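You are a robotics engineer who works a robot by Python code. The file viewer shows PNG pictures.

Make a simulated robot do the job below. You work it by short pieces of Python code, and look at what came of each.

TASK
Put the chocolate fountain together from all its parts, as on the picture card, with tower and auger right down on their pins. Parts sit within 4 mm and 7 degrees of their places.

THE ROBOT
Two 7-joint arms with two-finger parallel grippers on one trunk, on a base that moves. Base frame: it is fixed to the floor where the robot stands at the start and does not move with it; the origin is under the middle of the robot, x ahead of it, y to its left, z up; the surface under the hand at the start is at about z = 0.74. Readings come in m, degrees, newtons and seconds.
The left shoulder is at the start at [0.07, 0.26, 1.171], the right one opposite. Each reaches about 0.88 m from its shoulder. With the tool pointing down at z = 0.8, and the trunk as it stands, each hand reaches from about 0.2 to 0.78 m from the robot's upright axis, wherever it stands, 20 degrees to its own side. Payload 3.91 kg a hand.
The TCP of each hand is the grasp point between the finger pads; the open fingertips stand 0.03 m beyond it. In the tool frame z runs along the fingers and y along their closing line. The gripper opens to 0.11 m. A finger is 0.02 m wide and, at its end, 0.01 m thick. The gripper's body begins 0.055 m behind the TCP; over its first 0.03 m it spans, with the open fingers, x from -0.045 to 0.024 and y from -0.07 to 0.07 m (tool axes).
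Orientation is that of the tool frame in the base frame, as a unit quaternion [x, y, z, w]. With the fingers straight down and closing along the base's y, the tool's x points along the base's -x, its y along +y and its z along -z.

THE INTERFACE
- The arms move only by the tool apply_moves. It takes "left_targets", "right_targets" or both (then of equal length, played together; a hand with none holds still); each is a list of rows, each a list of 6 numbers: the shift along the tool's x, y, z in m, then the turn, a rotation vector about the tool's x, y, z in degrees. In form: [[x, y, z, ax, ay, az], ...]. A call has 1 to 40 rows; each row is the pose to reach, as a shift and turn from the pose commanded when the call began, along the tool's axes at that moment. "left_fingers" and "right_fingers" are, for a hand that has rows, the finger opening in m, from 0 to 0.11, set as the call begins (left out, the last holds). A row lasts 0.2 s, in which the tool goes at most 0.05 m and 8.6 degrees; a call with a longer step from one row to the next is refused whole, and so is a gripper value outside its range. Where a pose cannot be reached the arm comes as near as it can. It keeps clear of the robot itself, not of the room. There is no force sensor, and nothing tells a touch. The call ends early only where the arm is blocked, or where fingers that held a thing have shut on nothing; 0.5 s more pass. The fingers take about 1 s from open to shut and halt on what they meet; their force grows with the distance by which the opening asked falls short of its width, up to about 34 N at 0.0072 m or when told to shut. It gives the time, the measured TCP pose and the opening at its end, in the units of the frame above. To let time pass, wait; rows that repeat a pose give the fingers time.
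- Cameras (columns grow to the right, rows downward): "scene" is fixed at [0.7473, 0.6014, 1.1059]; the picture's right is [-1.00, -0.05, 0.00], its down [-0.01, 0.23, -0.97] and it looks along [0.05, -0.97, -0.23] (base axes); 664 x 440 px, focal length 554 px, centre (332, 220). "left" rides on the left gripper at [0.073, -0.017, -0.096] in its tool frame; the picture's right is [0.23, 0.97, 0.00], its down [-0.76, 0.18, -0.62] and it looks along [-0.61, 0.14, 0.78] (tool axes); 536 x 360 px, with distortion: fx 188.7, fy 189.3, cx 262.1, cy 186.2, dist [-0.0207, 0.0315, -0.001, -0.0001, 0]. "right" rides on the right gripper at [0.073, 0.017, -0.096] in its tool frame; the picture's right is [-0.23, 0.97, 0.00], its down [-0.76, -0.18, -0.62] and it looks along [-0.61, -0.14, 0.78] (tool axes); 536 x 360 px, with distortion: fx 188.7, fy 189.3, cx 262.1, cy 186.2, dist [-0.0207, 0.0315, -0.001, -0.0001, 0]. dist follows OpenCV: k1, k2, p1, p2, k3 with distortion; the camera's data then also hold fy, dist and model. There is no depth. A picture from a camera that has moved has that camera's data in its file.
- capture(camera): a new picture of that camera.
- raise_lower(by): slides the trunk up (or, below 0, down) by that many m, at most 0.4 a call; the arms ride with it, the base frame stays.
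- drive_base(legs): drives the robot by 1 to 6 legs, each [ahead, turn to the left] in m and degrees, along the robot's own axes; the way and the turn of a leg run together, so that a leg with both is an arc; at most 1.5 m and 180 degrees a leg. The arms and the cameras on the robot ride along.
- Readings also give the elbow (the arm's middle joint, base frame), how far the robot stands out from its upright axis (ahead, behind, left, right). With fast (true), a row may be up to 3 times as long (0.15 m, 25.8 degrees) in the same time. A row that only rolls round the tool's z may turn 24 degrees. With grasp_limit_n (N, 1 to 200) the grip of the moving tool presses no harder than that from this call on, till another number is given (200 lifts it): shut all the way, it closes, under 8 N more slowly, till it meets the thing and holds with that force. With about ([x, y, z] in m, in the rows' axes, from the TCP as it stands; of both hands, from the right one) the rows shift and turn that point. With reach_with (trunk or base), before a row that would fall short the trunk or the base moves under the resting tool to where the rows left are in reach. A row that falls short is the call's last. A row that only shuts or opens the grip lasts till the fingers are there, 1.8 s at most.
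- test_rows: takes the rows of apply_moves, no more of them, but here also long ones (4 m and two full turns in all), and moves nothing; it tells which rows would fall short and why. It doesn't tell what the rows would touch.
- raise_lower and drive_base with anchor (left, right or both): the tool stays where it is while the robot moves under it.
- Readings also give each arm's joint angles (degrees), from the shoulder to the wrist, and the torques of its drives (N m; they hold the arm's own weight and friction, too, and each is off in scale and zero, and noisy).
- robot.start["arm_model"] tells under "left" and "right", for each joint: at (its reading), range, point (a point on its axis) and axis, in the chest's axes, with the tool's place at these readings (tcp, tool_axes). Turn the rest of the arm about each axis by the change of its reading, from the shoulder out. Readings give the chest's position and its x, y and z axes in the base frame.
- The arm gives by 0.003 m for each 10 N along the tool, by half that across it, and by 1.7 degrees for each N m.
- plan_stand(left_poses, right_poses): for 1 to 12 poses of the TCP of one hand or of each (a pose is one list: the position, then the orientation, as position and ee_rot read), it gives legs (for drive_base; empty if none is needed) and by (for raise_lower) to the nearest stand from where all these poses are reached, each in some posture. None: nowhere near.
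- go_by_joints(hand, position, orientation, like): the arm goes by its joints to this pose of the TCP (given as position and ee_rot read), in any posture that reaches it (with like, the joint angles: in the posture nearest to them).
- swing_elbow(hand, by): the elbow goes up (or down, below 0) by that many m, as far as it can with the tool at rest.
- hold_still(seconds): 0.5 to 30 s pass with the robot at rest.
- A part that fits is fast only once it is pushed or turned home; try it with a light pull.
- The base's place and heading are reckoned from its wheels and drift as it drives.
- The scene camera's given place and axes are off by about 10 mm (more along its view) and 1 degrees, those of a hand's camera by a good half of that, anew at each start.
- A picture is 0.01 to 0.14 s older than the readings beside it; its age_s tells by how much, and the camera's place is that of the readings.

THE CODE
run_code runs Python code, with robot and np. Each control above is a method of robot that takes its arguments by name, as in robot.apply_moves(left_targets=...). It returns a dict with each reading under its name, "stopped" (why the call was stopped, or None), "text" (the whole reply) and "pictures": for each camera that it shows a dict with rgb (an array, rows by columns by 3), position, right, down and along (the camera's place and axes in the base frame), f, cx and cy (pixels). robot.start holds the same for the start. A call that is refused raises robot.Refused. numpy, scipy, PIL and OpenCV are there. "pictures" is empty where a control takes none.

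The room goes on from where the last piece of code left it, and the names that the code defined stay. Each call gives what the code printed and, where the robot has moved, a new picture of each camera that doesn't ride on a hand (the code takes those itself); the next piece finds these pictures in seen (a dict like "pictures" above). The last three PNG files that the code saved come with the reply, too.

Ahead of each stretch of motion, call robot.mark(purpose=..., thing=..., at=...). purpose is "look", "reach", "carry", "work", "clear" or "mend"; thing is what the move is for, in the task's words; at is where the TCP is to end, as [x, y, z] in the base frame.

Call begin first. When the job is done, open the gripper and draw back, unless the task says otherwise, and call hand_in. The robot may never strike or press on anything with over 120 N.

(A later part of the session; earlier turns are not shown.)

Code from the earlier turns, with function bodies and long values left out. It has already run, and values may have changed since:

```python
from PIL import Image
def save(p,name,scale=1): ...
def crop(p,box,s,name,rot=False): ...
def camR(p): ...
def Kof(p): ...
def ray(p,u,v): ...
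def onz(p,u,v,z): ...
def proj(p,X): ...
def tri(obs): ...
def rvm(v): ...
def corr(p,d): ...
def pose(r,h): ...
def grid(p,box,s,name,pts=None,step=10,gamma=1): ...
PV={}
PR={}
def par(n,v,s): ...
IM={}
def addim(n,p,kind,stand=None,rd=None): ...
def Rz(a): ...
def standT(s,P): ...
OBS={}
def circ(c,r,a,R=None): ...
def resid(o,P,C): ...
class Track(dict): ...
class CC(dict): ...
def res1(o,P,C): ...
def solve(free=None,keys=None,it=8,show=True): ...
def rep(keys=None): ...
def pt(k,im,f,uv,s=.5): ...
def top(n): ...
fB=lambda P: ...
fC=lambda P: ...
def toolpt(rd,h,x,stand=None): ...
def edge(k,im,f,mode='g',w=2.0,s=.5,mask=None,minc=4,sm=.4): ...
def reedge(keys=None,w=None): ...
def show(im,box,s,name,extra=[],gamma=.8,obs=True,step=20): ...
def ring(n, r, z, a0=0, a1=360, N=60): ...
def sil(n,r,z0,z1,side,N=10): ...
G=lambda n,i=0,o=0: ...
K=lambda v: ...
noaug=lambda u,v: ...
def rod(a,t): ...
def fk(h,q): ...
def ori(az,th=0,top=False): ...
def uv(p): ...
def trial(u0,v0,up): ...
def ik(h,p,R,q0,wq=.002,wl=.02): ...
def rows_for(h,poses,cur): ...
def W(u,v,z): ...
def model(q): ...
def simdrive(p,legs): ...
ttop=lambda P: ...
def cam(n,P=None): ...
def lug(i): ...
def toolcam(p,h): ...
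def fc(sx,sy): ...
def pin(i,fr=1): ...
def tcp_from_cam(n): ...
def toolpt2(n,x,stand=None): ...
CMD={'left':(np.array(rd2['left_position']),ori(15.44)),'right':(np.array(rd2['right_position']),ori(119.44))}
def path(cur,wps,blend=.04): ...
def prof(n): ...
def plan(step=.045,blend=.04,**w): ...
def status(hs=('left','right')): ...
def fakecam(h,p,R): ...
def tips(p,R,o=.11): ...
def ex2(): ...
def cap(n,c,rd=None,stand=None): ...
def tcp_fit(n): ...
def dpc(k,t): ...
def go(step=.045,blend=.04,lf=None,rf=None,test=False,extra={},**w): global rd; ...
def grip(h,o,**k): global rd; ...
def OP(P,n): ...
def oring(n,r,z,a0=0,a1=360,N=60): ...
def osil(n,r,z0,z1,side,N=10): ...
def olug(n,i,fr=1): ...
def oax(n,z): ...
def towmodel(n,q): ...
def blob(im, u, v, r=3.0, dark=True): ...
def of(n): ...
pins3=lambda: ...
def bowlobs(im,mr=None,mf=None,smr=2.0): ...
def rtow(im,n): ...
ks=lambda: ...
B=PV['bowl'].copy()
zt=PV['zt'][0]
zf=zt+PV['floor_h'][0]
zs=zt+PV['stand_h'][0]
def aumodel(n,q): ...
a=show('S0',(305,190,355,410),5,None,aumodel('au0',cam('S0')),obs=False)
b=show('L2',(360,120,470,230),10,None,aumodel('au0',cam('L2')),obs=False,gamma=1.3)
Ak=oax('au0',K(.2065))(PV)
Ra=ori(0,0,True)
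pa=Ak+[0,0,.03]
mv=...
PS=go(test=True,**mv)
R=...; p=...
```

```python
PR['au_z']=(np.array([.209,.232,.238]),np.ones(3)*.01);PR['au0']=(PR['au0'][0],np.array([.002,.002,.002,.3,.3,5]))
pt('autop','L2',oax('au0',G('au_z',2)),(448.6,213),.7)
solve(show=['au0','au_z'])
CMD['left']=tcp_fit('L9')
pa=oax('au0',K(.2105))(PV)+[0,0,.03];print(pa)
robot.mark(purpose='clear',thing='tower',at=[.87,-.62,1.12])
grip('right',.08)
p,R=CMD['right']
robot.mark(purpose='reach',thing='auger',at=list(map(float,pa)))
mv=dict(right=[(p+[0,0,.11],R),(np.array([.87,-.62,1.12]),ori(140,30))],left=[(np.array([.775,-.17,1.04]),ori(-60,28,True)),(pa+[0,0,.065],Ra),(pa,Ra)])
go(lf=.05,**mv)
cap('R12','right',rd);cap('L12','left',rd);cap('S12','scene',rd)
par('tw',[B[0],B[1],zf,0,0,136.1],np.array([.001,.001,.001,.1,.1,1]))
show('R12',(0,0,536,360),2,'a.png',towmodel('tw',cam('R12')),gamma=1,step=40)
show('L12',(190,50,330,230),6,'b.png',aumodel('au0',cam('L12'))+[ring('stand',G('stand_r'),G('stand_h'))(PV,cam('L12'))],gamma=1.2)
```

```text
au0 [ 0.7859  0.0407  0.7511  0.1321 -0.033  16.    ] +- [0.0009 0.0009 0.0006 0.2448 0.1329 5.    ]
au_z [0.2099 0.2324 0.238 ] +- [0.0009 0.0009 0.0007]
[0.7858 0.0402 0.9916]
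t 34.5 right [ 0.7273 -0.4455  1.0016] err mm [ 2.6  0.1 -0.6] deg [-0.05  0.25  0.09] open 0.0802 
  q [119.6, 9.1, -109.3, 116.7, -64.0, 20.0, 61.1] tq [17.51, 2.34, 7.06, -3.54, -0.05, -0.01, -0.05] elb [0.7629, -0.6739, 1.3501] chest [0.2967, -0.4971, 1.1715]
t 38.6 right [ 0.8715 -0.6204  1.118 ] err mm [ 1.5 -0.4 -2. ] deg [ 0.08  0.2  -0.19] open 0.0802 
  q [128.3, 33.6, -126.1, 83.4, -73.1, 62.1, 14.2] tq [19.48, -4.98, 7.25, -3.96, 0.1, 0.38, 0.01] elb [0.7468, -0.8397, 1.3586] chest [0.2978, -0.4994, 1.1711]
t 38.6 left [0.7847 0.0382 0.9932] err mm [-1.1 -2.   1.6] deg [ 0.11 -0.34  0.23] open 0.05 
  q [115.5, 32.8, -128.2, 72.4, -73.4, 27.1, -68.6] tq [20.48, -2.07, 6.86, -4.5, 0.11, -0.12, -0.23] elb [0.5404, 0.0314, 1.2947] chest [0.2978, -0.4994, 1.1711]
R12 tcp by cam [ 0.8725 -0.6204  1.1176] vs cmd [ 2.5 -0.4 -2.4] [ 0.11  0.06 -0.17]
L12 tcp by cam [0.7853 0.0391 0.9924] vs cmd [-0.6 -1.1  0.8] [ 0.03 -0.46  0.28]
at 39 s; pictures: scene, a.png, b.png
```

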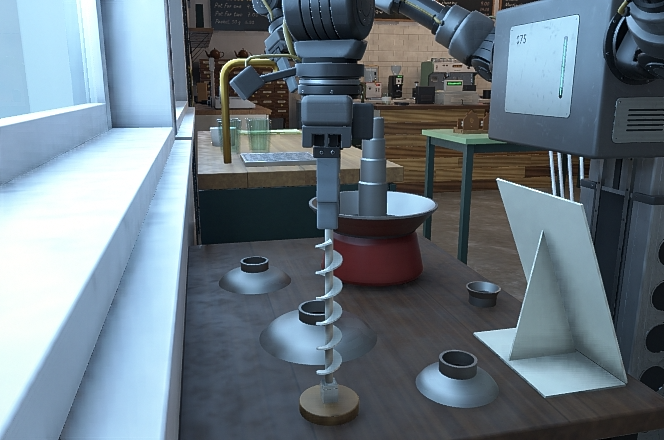

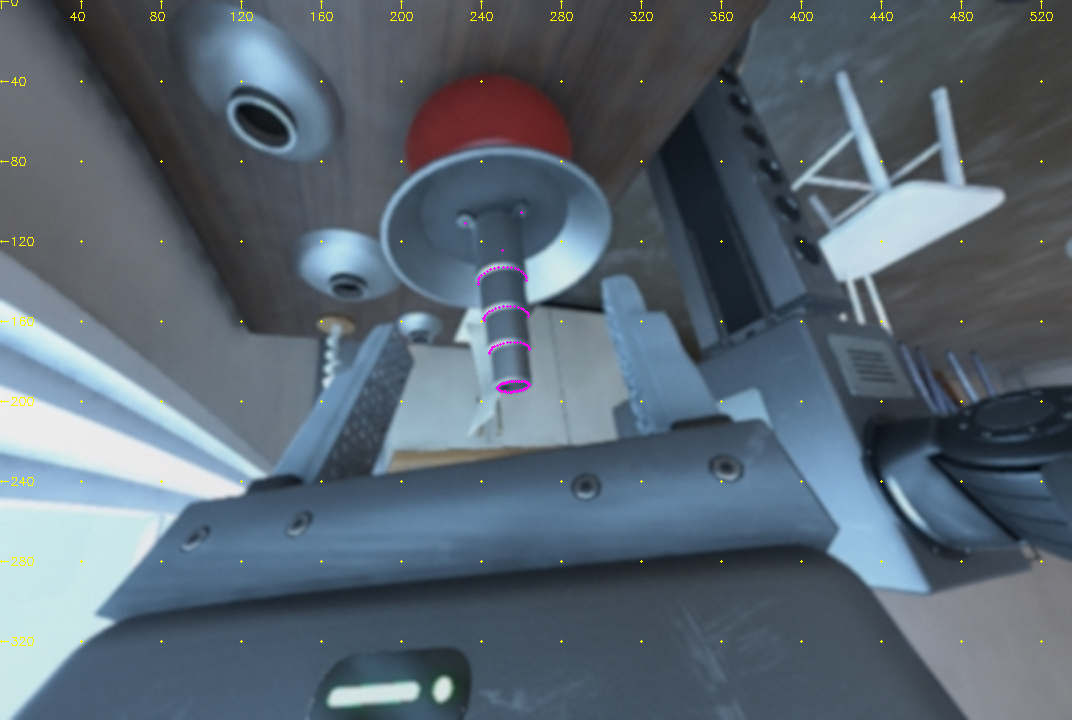

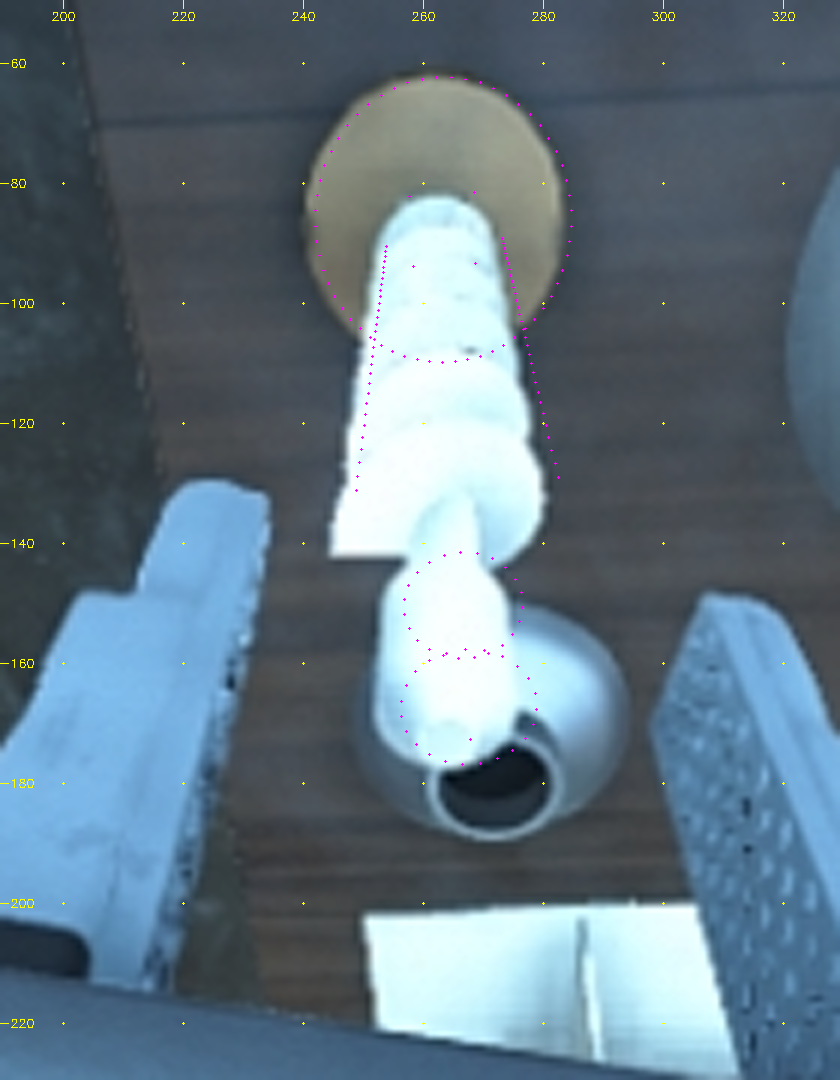

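```python
edge('standtop','L12',ring('stand',G('stand_r'),G('stand_h'),-135,135),'g',3)
edge('smalltop','L12',ring('small',G('small_r',0),G('small_h')),'r',2.5,mask=lambda u,v:v>180)
edge('largetop','L12',ring('large',G('large_r',0),G('large_h')),'r',3,sm=1.2)
par('au_rl',[.0075,.0145],.001)
for sd in(1,-1): edge('knob%d'%sd,'L12',osil('au0',G('au_rl',0),G('au_z',0,.002),G('au_z',1,-.002),sd),'g',5)
edge('knobc','L12',oring('au0',G('au_rl',0),G('au_z',1),100,260,20),'g',4)
pt('autop','L12',oax('au0',G('au_z',2)),(264.3,173.3),.7)
edge('rim','R12',ring('bowl',G('bowl_r'),G('bowl_h'),N=120),'r',2.5,sm=1.3,mask=lambda u,v:v<110,minc=1.5)
edge('midtop','R12',ring('mid',G('mid_r',0),G('mid_h')),'r',2.5,sm=1.2)
for i in range(3): edge('towr%d'%i,'R12',oring('tw',G('tow_rr',i),G('tow_z',i),-60,60,24),'r',2,sm=1,minc=1,s=.8)
for i in range(4):
    z0=K(.035) if i==0 else G('tow_z',i-1,.008)
    for sd in(1,-1):
        if i<2: edge('tow%d%d'%(i,sd),'S12',osil('tw',G('tow_r',3-i),z0,G('tow_z',i,-.008),sd),'g',1.5,minc=2)
OBS['twbase']=dict(t='fn',f=lambda P:(P['tw'][:3]-np.r_[P['bowl'],P['zt']+P['floor_h']])/[.0004,.0004,.0002])
ks=lambda:of(['R12','L12','S12'])
solve(show=False,it=3);reedge(ks(),2);solve(show=['au0','au_z','au_rl','tw','n_L12','n_R12','stand','small','large','mid','left'],it=4);rep(ks())
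p,R=tcp_fit('L12');e=oax('au0',K(.2405))(PV)-p;print(p,e,R[:,2])
show('L12',(190,40,536,260),4,'a.png',gamma=1.2)
show('S12',(290,100,400,260),6,'b.png',[p+np.array([[x,.035,.03] for x in(-.01,.01)])@R.T],gamma=.8)
```

```text
left [-0.005   0.0034  0.0089 -0.2003  0.2163 -0.0993] +- [0.0003 0.0004 0.0006 0.0885 0.0689 0.0695]
small [ 0.6292 -0.0175] +- [0.0006 0.0006]
large [ 0.8119 -0.1471] +- [0.0005 0.0005]
mid [ 0.9499 -0.3787] +- [0.0004 0.0004]
stand [0.7859 0.0417] +- [0.0006 0.0006]
au0 [ 0.7858  0.0416  0.7511  0.016  -0.0525 16.    ] +- [0.0007 0.0007 0.0006 0.147  0.1285 5.    ]
au_z [0.2102 0.2324 0.2383] +- [0.0009 0.0007 0.0007]
n_R12 [-0.0001  0.0003 -0.     -0.0286 -0.024   0.0164] +- [0.0006 0.0006 0.0005 0.0795 0.0763 0.0792]
n_L12 [ 0.0008 -0.0003  0.0002  0.0287  0.0546  0.002 ] +- [0.0006 0.0006 0.0005 0.0805 0.083  0.0809]
tw [  0.7267  -0.4461   0.8399   0.0107   0.0706 136.1   ] +- [0.0003 0.0005 0.0004 0.097  0.0906 1.    ]
au_rl [0.0075 0.0145] +- [0.0001 0.001 ]
L12:standtop n=60 mean 0.06 rms 0.24
L12:smalltop n=32 mean 0.07 rms 0.09
L12:largetop n=60 mean 0.01 rms 0.13
L12:knob1 n=10 mean -0.01 rms 0.07
L12:knob-1 n=10 mean -0.01 rms 0.11
L12:knobc n=20 mean -0.00 rms 0.14
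L12:autop [-0.27 -0.11]
R12:rim n=47 mean -0.01 rms 0.12
R12:midtop n=60 mean 0.03 rms 0.10
R12:towr0 n=22 mean 0.07 rms 0.13
R12:towr1 n=24 mean 0.01 rms 0.15
R12:towr2 n=24 mean -0.01 rms 0.11
S12:tow01 n=10 mean 0.06 rms 0.64
S12:tow0-1 n=10 mean 0.12 rms 0.44
S12:tow11 n=10 mean -0.36 rms 0.37
S12:tow1-1 n=10 mean 0.13 rms 0.43
[0.7856 0.0382 0.9921] [-0.      0.0033 -0.0005] [ 0.0087 -0.0001 -1.    ]
at 39 s; pictures: a.png, b.png
```

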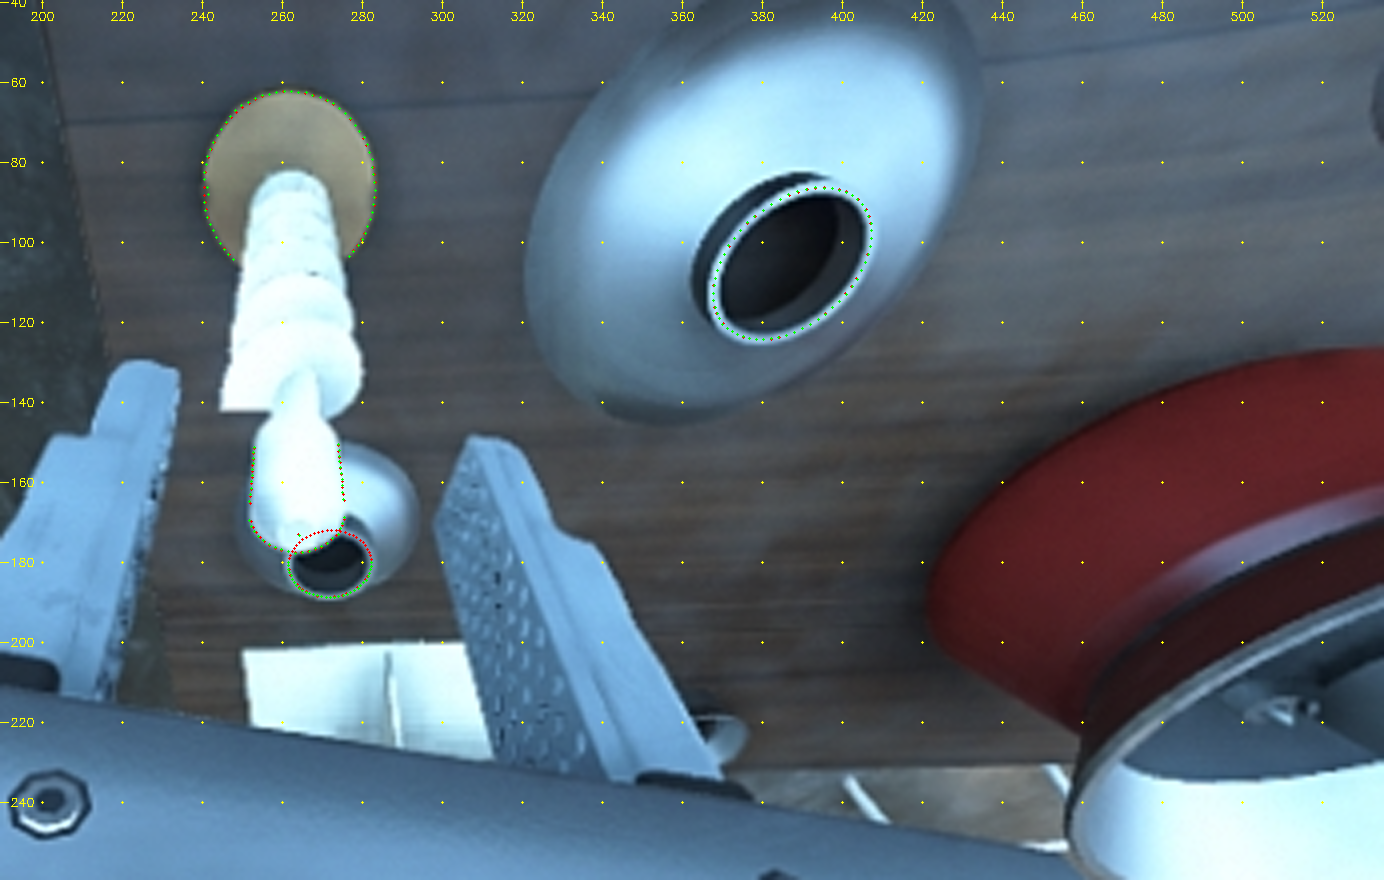

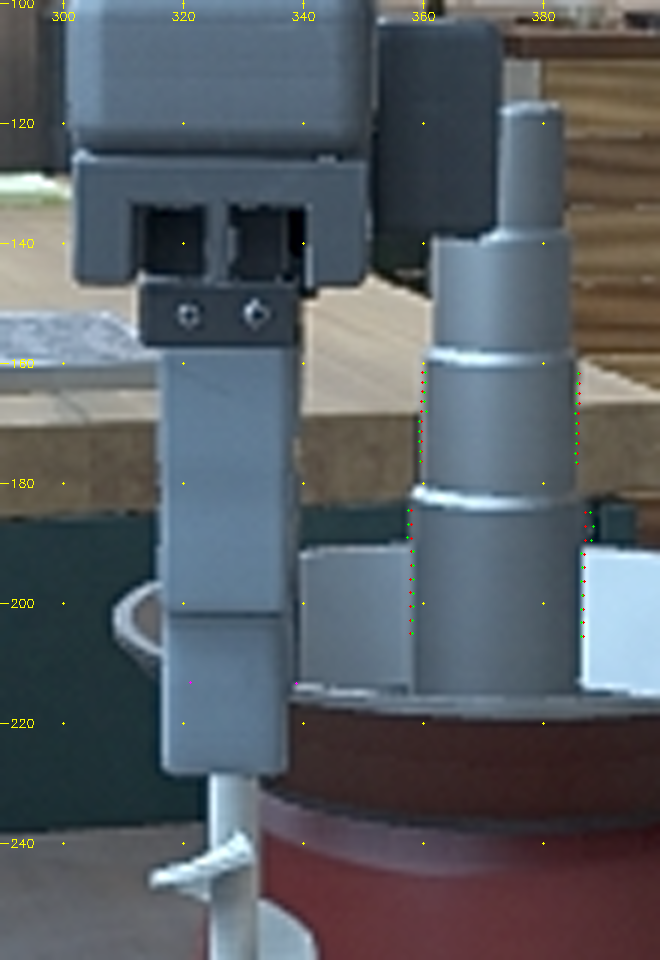

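```python
p,R=CMD['left']
go(left=[(p+[0,.0033,-.0005],R)],lf=0.0)
cap('L13','left',rd);cap('S13','scene',rd)
pa,Ra=CMD['left'];B=PV['bowl'].copy();zf=PV['zt'][0]+PV['floor_h'][0]
pin_=pa+np.r_[PV['tw'][:2],zf]-PV['au0'][:3];print(pin_)
d=pin_-pa;d[2]=0;zh=pin_[2]+.2043
w=[(pa+[0,0,.07],Ra),(np.r_[(pa+.6*d)[:2],zh+.03],Ra),(np.r_[pin_[:2],zh+.03],Ra),(np.r_[pin_[:2],zh+.008],Ra)]
PS=go(test=True,left=w,step=.035)
def chest(): return np.array(rd['chest position']),np.array(rd['chest axes']).T
def ikw(h,p,R,q,up=0):
    c,A=chest();c=c+[0,0,up];q,e,mg=ik(h,A.T@(p-c),A.T@R,q);pts=fk(h,q)[2]@A.T+c
    print(h,np.round(p,3),np.round(q),'e %.3f m %.0f'%(e,mg),'elb',np.round(pts[3],3),'wr',np.round(pts[5],3));return q
for up in(0,.08):
    q=np.array(rd['left_joint angles'])
    for p,R in w+[(pin_,Ra)]: q=ikw('left',p,R,q,up)
a=grid(IM['L12']['p'],(220,55,310,200),6,None,gamma=1.5);b=grid(IM['L13']['p'],(220,55,310,200),6,None,gamma=1.5);Image.fromarray(np.hstack([a,b])).save('a.png')
```

```text
t 39.5 left [0.785  0.0426 0.9903] err mm [-0.8 -0.9 -0.8] deg [ 0.11 -0.34  0.23] open 0.0135 
  q [115.3, 32.9, -128.5, 71.8, -73.3, 27.3, -69.3] tq [19.69, -2.42, 6.62, -5.26, -0.02, -0.06, -0.29] elb [0.5417, 0.0342, 1.2958] chest [0.2976, -0.4995, 1.1712]
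L13 tcp by cam [0.7852 0.0427 0.9918] vs cmd [-0.6 -0.8  0.7] [ 0.08 -0.44  0.22]
[ 0.7267 -0.4441  1.0799]
22 rows: left hand would fall short: row 21 (row 21: the arm would meet the robot's body; short by 0.007 m and 0.0 degrees; another posture of the arm reaches the last pose; with reach_with the robot looks for a place from which the rows are in reach)
left [0.786 0.043 1.061] [ 124.   29. -137.   69.  -73.   38.  -72.] e 0.002 m 10 elb [0.537 0.006 1.345] wr [0.784 0.043 1.25 ]
left [ 0.75  -0.249  1.314] [ 156.   -3. -142.   74.  -66.   77.  -44.] e 0.006 m 5 elb [ 0.473 -0.22   1.507] wr [ 0.746 -0.249  1.501]
left [ 0.727 -0.444  1.314] [ 160.  -15. -128.   71.  -49.   82.  -11.] e 0.005 m 8 elb [ 0.463 -0.312  1.502] wr [ 0.724 -0.441  1.502]
left [ 0.727 -0.444  1.292] [ 157.  -14. -123.   73.  -56.   76.  -13.] e 0.005 m 9 elb [ 0.477 -0.302  1.497] wr [ 0.724 -0.441  1.48 ]
left [ 0.727 -0.444  1.08 ] [ 131.   -8. -108.   96.  -60.   37.    3.] e 0.001 m 15 elb [ 0.594 -0.235  1.405] wr [ 0.726 -0.443  1.27 ]
left [0.786 0.043 1.061] [ 115.   33. -130.   72.  -71.   28.  -69.] e 0.001 m 13 elb [0.544 0.03  1.372] wr [0.785 0.043 1.251]
left [ 0.75  -0.249  1.314] [ 148.    6. -128.   87.  -67.   59.  -32.] e 0.002 m 17 elb [ 0.499 -0.155  1.563] wr [ 0.749 -0.249  1.503]
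left [ 0.727 -0.444  1.314] [ 150.  -11. -114.   81.  -61.   63.   -9.] e 0.003 m 12 elb [ 0.511 -0.271  1.561] wr [ 0.725 -0.442  1.503]
left [ 0.727 -0.444  1.292] [ 147.  -10. -112.   84.  -61.   59.   -7.] e 0.002 m 13 elb [ 0.524 -0.262  1.553] wr [ 0.725 -0.442  1.482]
left [ 0.727 -0.444  1.08 ] [ 120.   -9. -109.   99.  -61.   26.    5.] e 0.001 m 14 elb [ 0.632 -0.232  1.428] wr [ 0.726 -0.443  1.27 ]
at 40 s; pictures: scene, a.png
```

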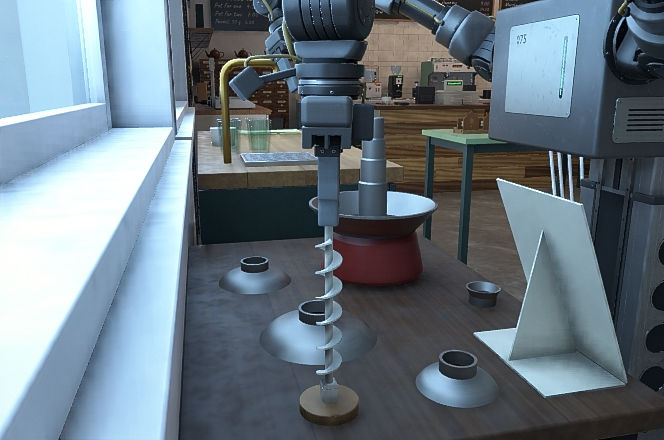

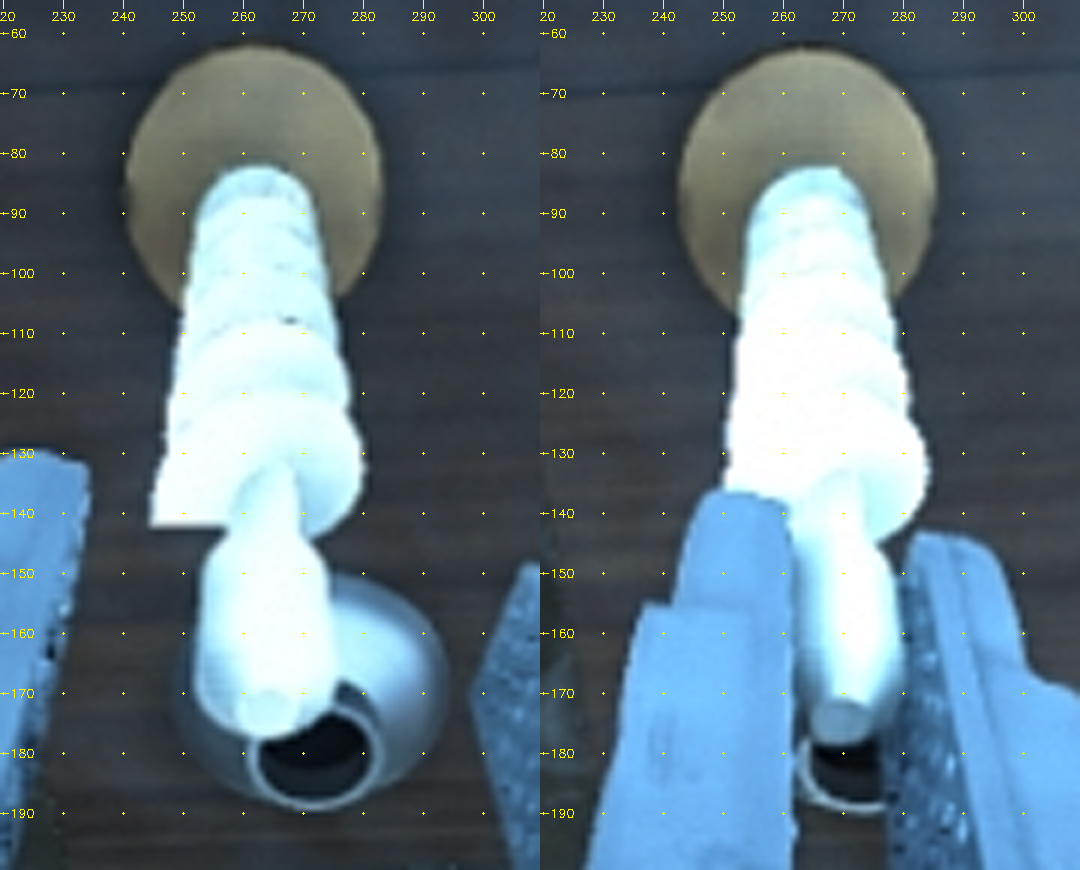

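```python
def side(ims,box,s,name,gamma=1,step=10): Image.fromarray(np.hstack([grid(IM[i]['p'],box,s,None,gamma=gamma,step=step) for i in ims])).save(name)
side(['S12','S13'],(295,345,365,430),9,'a.png',.8)
side(['S12','S13'],(305,210,355,305),9,'b.png',1)
```

```text
at 40 s; pictures: a.png, b.png
```

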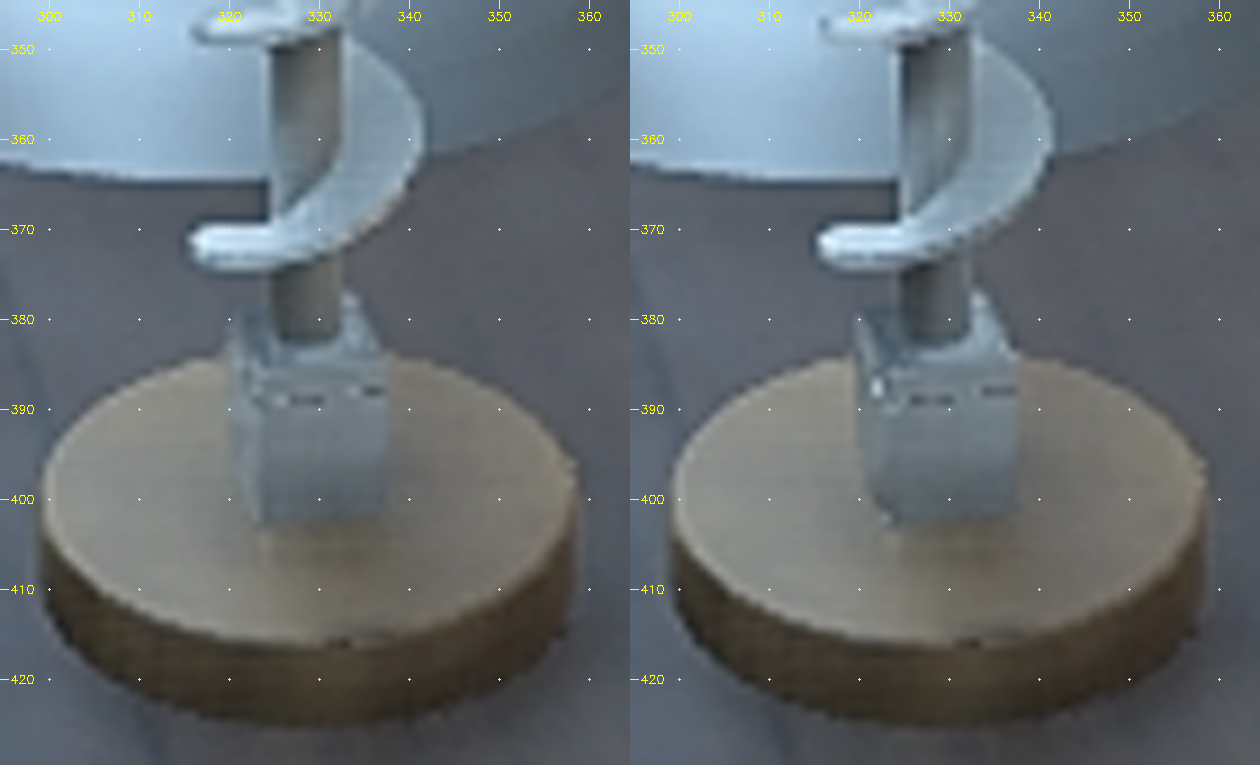

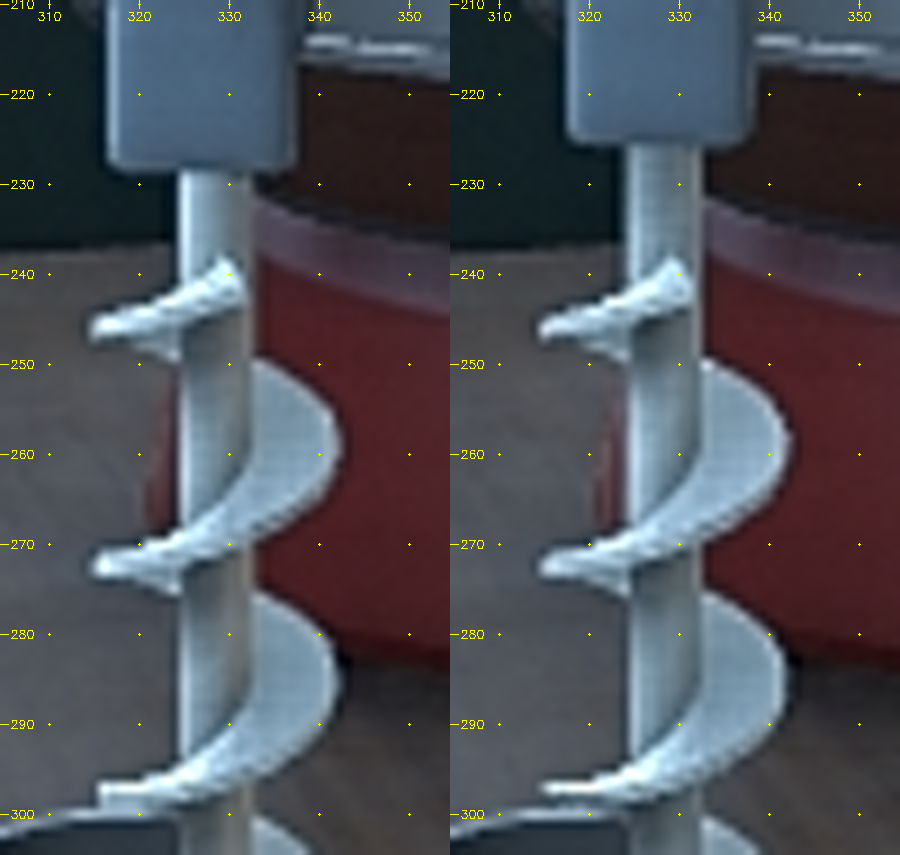

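```python
robot.mark(purpose='carry',thing='auger',at=list(map(float,pin_)))
c0=np.array(rd['chest position'])
rd=robot.raise_lower(by=.08,anchor='right');print(rd['text'])
CMD['left']=(CMD['left'][0]+[0,0,.08],CMD['left'][1]);status()
cap('L14','left',rd);cap('S14','scene',rd)
side(['L13','L14'],(220,55,310,200),6,'a.png',1.5)
grid(IM['S14']['p'],(295,280,365,430),7,'b.png',gamma=.8)
w=[(np.r_[(pa+.6*d)[:2],zh+.03],Ra),(np.r_[pin_[:2],zh+.03],Ra),(np.r_[pin_[:2],zh+.008],Ra)]
PS=go(test=True,left=w+[(pin_,Ra)],step=.035)
```

```text
t: 41.4
left_position: [0.7851, 0.0432, 1.0716]
left_ee_rot: [1.0, 0.002, 0.003, -0.001]
left_opening: 0.0135
left_joint angles: [115.5, 32.8, -129.2, 72.0, -72.7, 27.6, -69.0]
left_joint torques: [20.95, -2.47, 6.9, -5.0, -0.11, -0.01, -0.26]
left_elbow: [0.54, 0.032, 1.3799]
right_position: [0.8723, -0.6196, 1.117]
right_ee_rot: [0.907, -0.332, -0.244, -0.089]
right_opening: 0.0802
right_joint angles: [119.4, 37.5, -123.5, 88.6, -65.6, 52.4, 19.4]
right_joint torques: [20.16, -3.86, 8.1, -3.53, 0.16, 0.58, 0.02]
right_elbow: [0.7648, -0.8583, 1.3914]
trunk travel left (down, up): [-0.76, 0.18]
robot x, y, heading: [0.2996, -0.4985, 15.4]
stands out: [0.714, 0.284, 0.527, 0.554]
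chest position: [0.2966, -0.4975, 1.2503]
chest axes: [[0.9639, 0.2662, -0.0001], [-0.2662, 0.9639, -0.0001], [0.0001, 0.0001, 1.0]]
t 41.4 left [0.7851 0.0432 1.0716] err mm [-0.7 -0.3  0.5] deg [ 0.11 -0.34  0.23] open 0.0135 
  q [115.5, 32.8, -129.2, 72.0, -72.7, 27.6, -69.0] tq [20.95, -2.47, 6.9, -5.0, -0.11, -0.01, -0.26] elb [0.54, 0.032, 1.3799] chest [0.2966, -0.4975, 1.2503]
t 41.4 right [ 0.8723 -0.6196  1.117 ] err mm [ 2.3  0.4 -3. ] deg [ 0.04  0.1  -0.2 ] open 0.0802 
  q [119.4, 37.5, -123.5, 88.6, -65.6, 52.4, 19.4] tq [20.16, -3.86, 8.1, -3.53, 0.16, 0.58, 0.02] elb [0.7648, -0.8583, 1.3914] chest [0.2966, -0.4975, 1.2503]
L14 tcp by cam [0.7853 0.0434 1.071 ] vs cmd [-0.5 -0.1 -0.1] [ 0.13 -0.34  0.23]
26 rows: every row is in reach
at 41 s; pictures: scene, a.png, b.png
```

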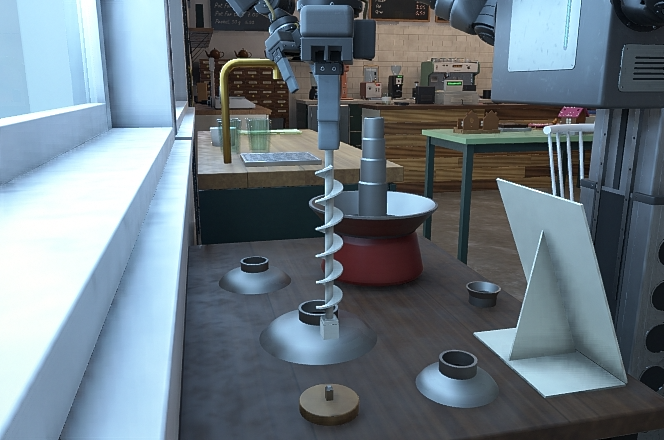

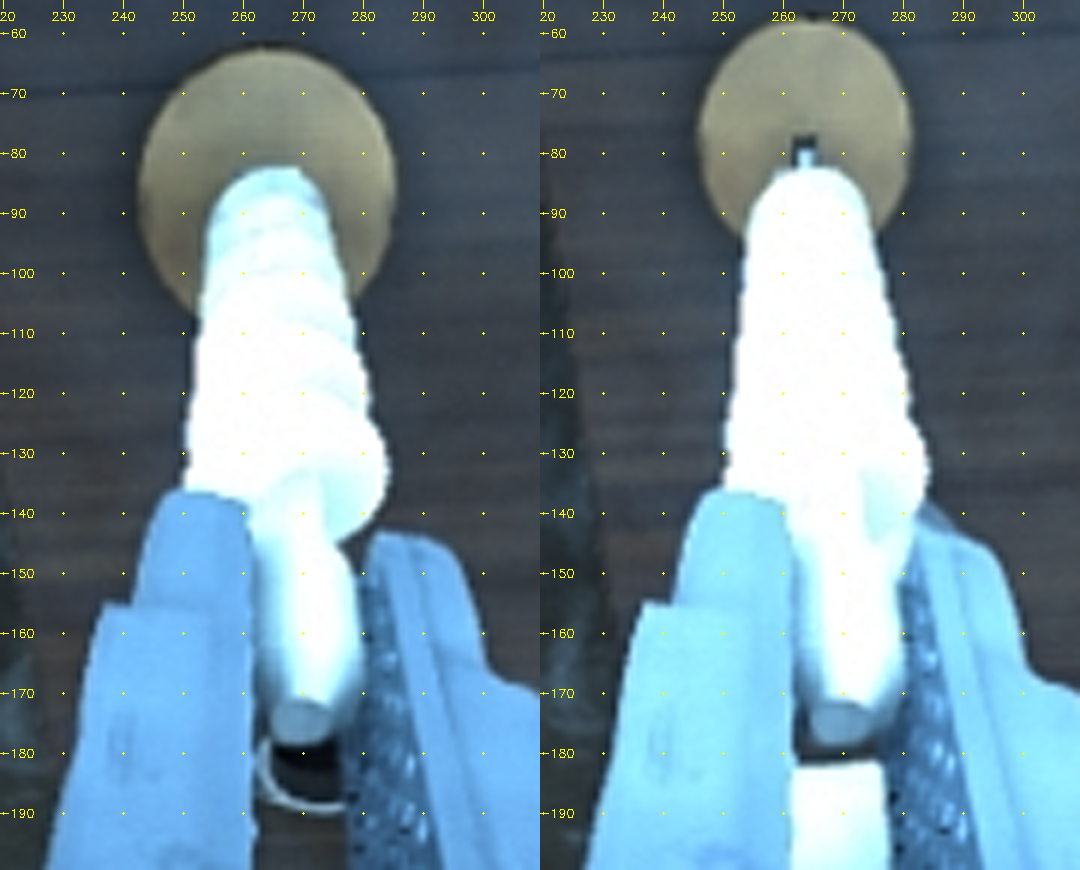

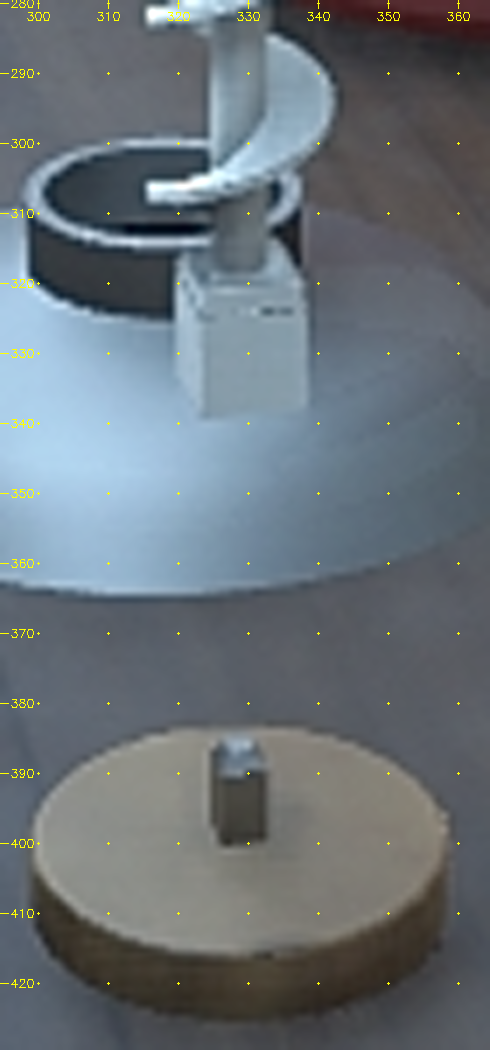

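```python
w[-1]=(np.r_[pin_[:2],zh+.006],Ra)
go(left=w,step=.035,lf=0.0)
cap('L15','left',rd);cap('R15','right',rd);cap('S15','scene',rd)
p13,R13=tcp_from_cam('L13');p15,R15=tcp_from_cam('L15')
def moved(n_obj,a,b):
    p,R=OP(PV,n_obj);D=b[1]@a[1].T;R2=D@R;p2=b[0]+D@(p-a[0]);z=R2[:,2]
    t=np.degrees([-z[1],z[0]]);y=(rvm([*t,0]).T@R2);return np.r_[p2,t,np.degrees(np.arctan2(y[1,0],y[0,0]))]
v=moved('au0',(p13,R13),(p15,R15));print(v,PV['tw'])
par('au15',v,np.array([.002,.002,.0015,.25,.25,2]))
show('L15',(225,55,305,150),10,'a.png',aumodel('au15',cam('L15'))+towmodel('tw',cam('L15')),gamma=1.2,step=10)
show('R15',(225,160,295,235),12,'b.png',aumodel('au15',cam('R15'))+towmodel('tw',cam('R15')),gamma=1,step=10)
show('S15',(345,0,405,145),8,'c.png',aumodel('au15',cam('S15'))+towmodel('tw',cam('S15')),gamma=.9,step=10)
```

```text
t 45.7 left [ 0.7257 -0.4462  1.2913] err mm [-1.  -2.1  1.1] deg [ 0.11 -0.34  0.23] open 0.0135 
  q [145.0, -10.2, -108.2, 82.2, -67.7, 57.0, -10.0] tq [12.33, 6.87, 4.49, -7.81, 0.09, -0.13, -0.27] elb [0.5352, -0.2623, 1.5445] chest [0.2981, -0.4982, 1.2498]
L15 tcp by cam [ 0.7256 -0.4461  1.2918] vs cmd [-1.1 -1.9  1.6] [ 0.11 -0.36  0.29]
R15 tcp by cam [ 0.8723 -0.62    1.1172] vs cmd [ 2.3 -0.  -2.8] [ 0.05  0.03 -0.17]
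[ 0.7259 -0.4471  1.0511  0.0421  0.0283 16.07  ] [  0.7267  -0.4461   0.8399   0.0107   0.0706 136.1   ]
at 46 s; pictures: scene, a.png, b.png, c.png
```

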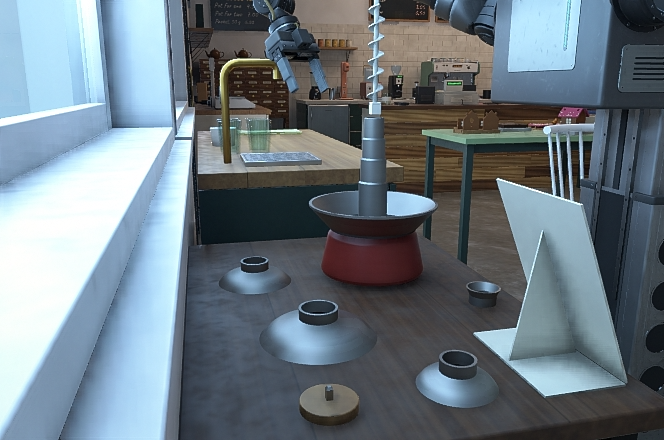

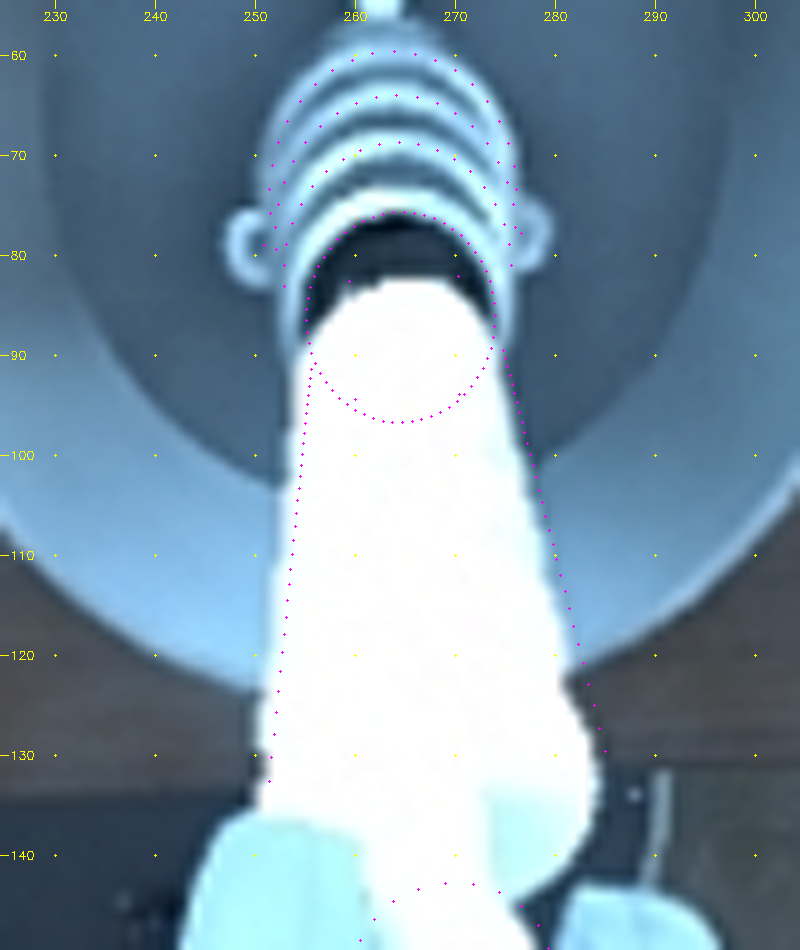

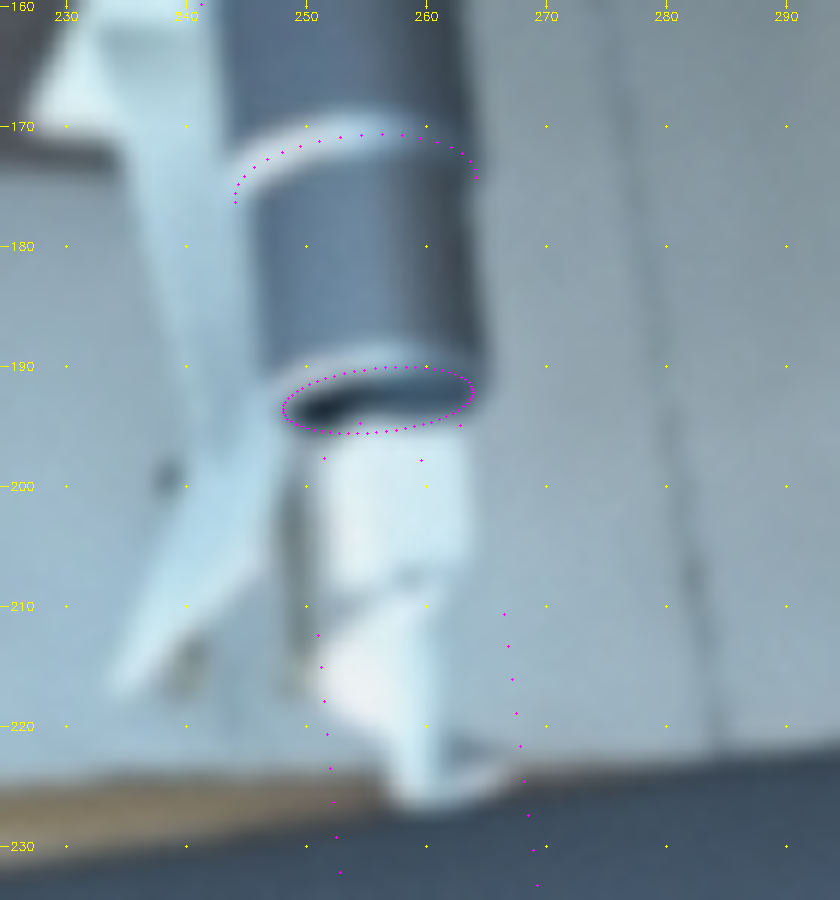

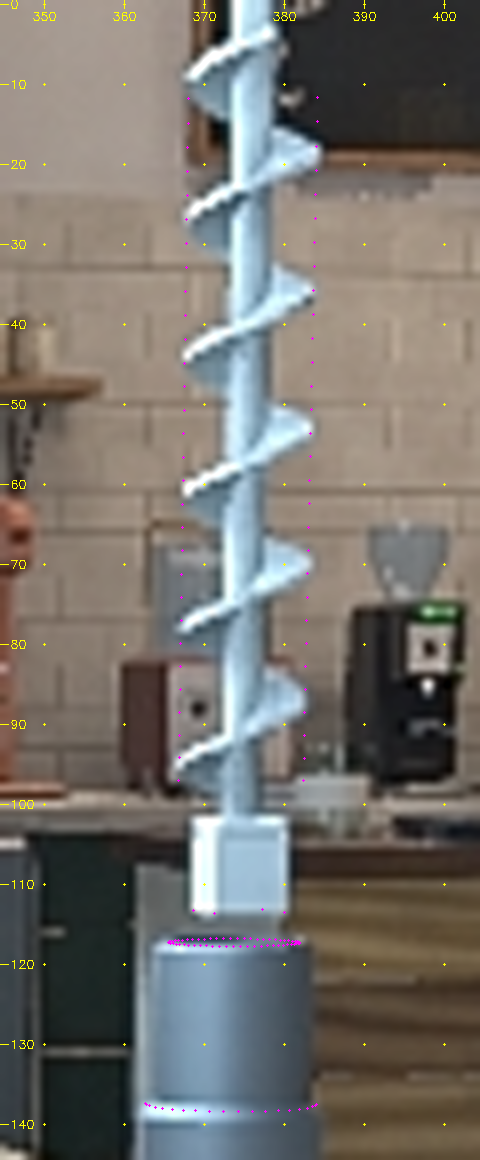

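```python
par('au_env',.0143,.001)
def lauger(im,n,z0=.04):
    for sd in(1,-1): edge('env%d'%sd,im,osil(n,G('au_env'),K(z0),K(.175),sd,40),'g',2,minc=6,s=.4)
    pt('autop',im,oax(n,G('au_z',2)),(269.3,174.5),.5)
def ltower(im,top=True):
    for i in range(3): edge('towr%d'%i,im,oring('tw',G('tow_rr',i),G('tow_z',i),-60,60,24),'r',1.5,sm=1,minc=1,s=.6)
    if top: edge('tti',im,oring('tw',G('tow_ri'),G('tow_z',3),-80,80,30),'g',1.5,s=.4)
def stower(im,rng=range(4)):
    for i in rng:
        z0=K(.035) if i==0 else G('tow_z',i-1,.006)
        for sd in(1,-1): edge('tow%d%d'%(i,sd),im,osil('tw',G('tow_r',3-i),z0,G('tow_z',i,-.006),sd),'g',1.2,minc=2)
def sauger(im,n,z0=.025,z1=.19):
    for sd in(1,-1): edge('sh%d'%sd,im,osil(n,G('au_r',1),K(z0),K(z1),sd,60),'g',1.2,minc=25,s=.4)
lauger('L15','au15');ltower('L15');stower('S15');sauger('S15','au15');sauger('S0','au0')
bowlobs('L15',lambda u,v:v<115,lambda u,v:v<95,1.2)
solve(show=False,it=3);ks=lambda:of(['L15','S15']);reedge(ks(),1.5);solve(show=['au15','tw','n_L15','au_env','au_r','tow_ri'],it=4);rep(ks())
ttw=lambda:oax('tw',G('tow_z',3))(PV)
print('offset mm',(oax('au15',K(.03))(PV)-ttw())*1e3)
show('L15',(225,45,305,185),7,'a.png',gamma=1.2,step=10);show('S15',(345,0,405,215),5,'c.png',gamma=.9,step=10)
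```

```text
no edge S15:tow3-1
tow_ri [0.0154] +- [0.0001]
au_r [0.0071 0.0044 0.0145] +- [0.0002 0.0001 0.002 ]
tw [  0.7267  -0.446    0.8399   0.0207   0.108  136.1   ] +- [0.0003 0.0004 0.0004 0.0829 0.0707 1.    ]
n_L15 [ 0.0004 -0.0002 -0.0001  0.006   0.042   0.0248] +- [0.0006 0.0006 0.0005 0.0701 0.0811 0.0921]
au15 [ 0.7262 -0.446   1.0511  0.1038 -0.0662 16.07  ] +- [0.0004 0.0005 0.001  0.1221 0.1371 2.    ]
au_env [0.0146] +- [0.0001]
L15:env1 n=40 mean 0.02 rms 0.26
L15:env-1 n=40 mean -0.01 rms 0.29
L15:autop [ 0.01 -0.01]
L15:towr0 n=24 mean 0.13 rms 0.16
L15:towr1 n=22 mean 0.12 rms 0.40
L15:towr2 n=24 mean -0.01 rms 0.14
L15:tti n=30 mean 0.02 rms 0.13
S15:tow01 n=10 mean 0.09 rms 0.63
S15:tow0-1 n=10 mean 0.17 rms 0.44
S15:tow11 n=10 mean -0.23 rms 0.25
S15:tow1-1 n=10 mean 0.11 rms 0.40
S15:tow21 n=9 mean -0.28 rms 0.34
S15:tow2-1 n=10 mean 0.10 rms 0.39
S15:tow31 n=10 mean 0.04 rms 0.49
S15:sh1 n=47 mean -0.12 rms 0.76
S15:sh-1 n=56 mean 0.11 rms 0.33
L15:rim n=78 mean -0.08 rms 0.14
L15:floor n=70 mean 0.07 rms 0.19
offset mm [-0.9062 -0.0587 37.1222]
at 46 s; pictures: a.png, c.png
```

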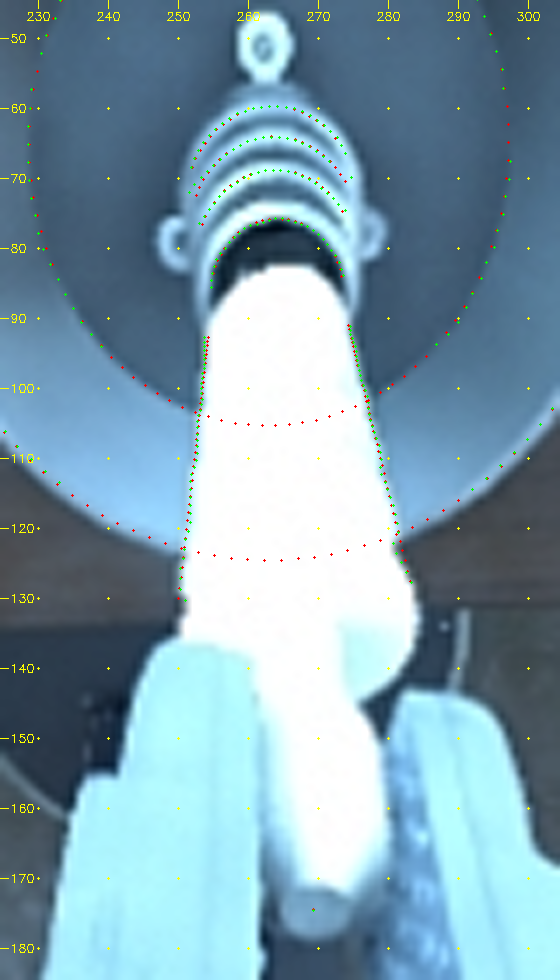

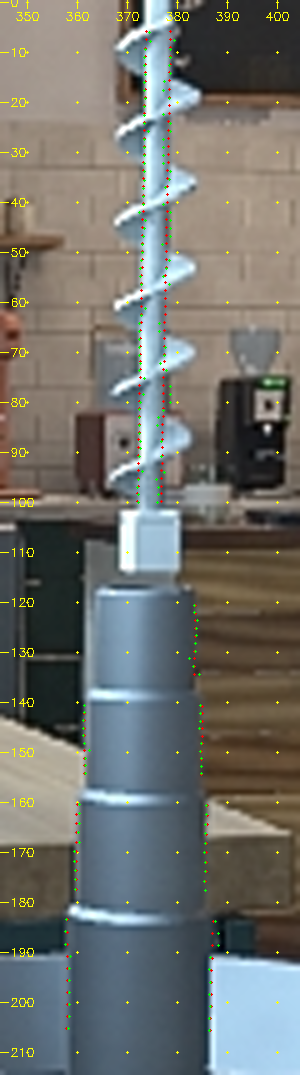

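```python
p,R=CMD['left']
go(left=[(p+[.0006,.0002,-.01],R),(p+[.0006,.0002,-.041],R)],step=.012,blend=.002,lf=0.0)
def aucheck(i,prev,dz):
    n='au%d'%i;cap('L%d'%i,'left',rd);cap('S%d'%i,'scene',rd)
    par(n,PV[prev]+[0,0,dz,0,0,0],np.array([.002,.002,.003,.3,.3,2]));L_,S_='L%d'%i,'S%d'%i
    zin=ttw()[2]-PV[n][2]
    lauger(L_,n,max(.04,zin+.02)) if zin<.14 else pt('autop',L_,oax(n,G('au_z',2)),(269.3,174.5),.5)
    ltower(L_,False);stower(S_);sauger(S_,n,max(.025,zin+.005),.205)
    bowlobs(L_,lambda u,v:v<115,lambda u,v:v<95,1.4)
    ks=of([L_,S_]);solve(free=[n,'n_'+L_],keys=ks,show=False);reedge(ks,1.5);solve(free=[n,'n_'+L_],keys=of([L_,S_]))
    zin=ttw()[2]-PV[n][2]
    print('in by',zin,'offset at mouth',(oax(n,K(zin))(PV)-ttw())*1e3,'foot vs pin',(PV[n][:3]-np.r_[PV['bowl'],PV['zt']+PV['floor_h']])*1e3)
    a=show(L_,(225,45,305,185),6,None,gamma=1.2,step=10);b=show(S_,(345,20,405,160),6,None,gamma=.9,step=10);Image.fromarray(np.hstack([a,b])).save('a.png')
aucheck(16,'au15',-.041)
```

```text
t 47.2 left [ 0.7257 -0.448   1.2473] err mm [-1.6 -4.1 -1.9] deg [ 0.11 -0.34  0.23] open 0.0135 
  q [139.6, -9.1, -106.0, 87.4, -66.2, 49.6, -4.7] tq [13.35, 6.14, 5.31, -7.49, 0.11, -0.2, -0.21] elb [0.556, -0.2517, 1.5242] chest [0.2979, -0.4984, 1.2498]
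L16 tcp by cam [ 0.727  -0.4466  1.2484] vs cmd [-0.3 -2.7 -0.8] [ 0.06 -0.36  0.25]
no edge S16:tow3-1
n_L16 [ 0.0007 -0.     -0.0002 -0.0502  0.0182 -0.0029] +- [0.0005 0.0005 0.0005 0.0579 0.0765 0.0904]
au16 [ 0.727  -0.4472  1.0079  0.0407  0.0099 16.07  ] +- [0.0003 0.0004 0.0009 0.1276 0.1498 2.    ]
in by 0.03614701154811706 offset at mouth [-0.0267 -1.1888 -0.    ] foot vs pin [  0.9631  -1.2458 167.9324]
at 47 s; pictures: scene, a.png
```

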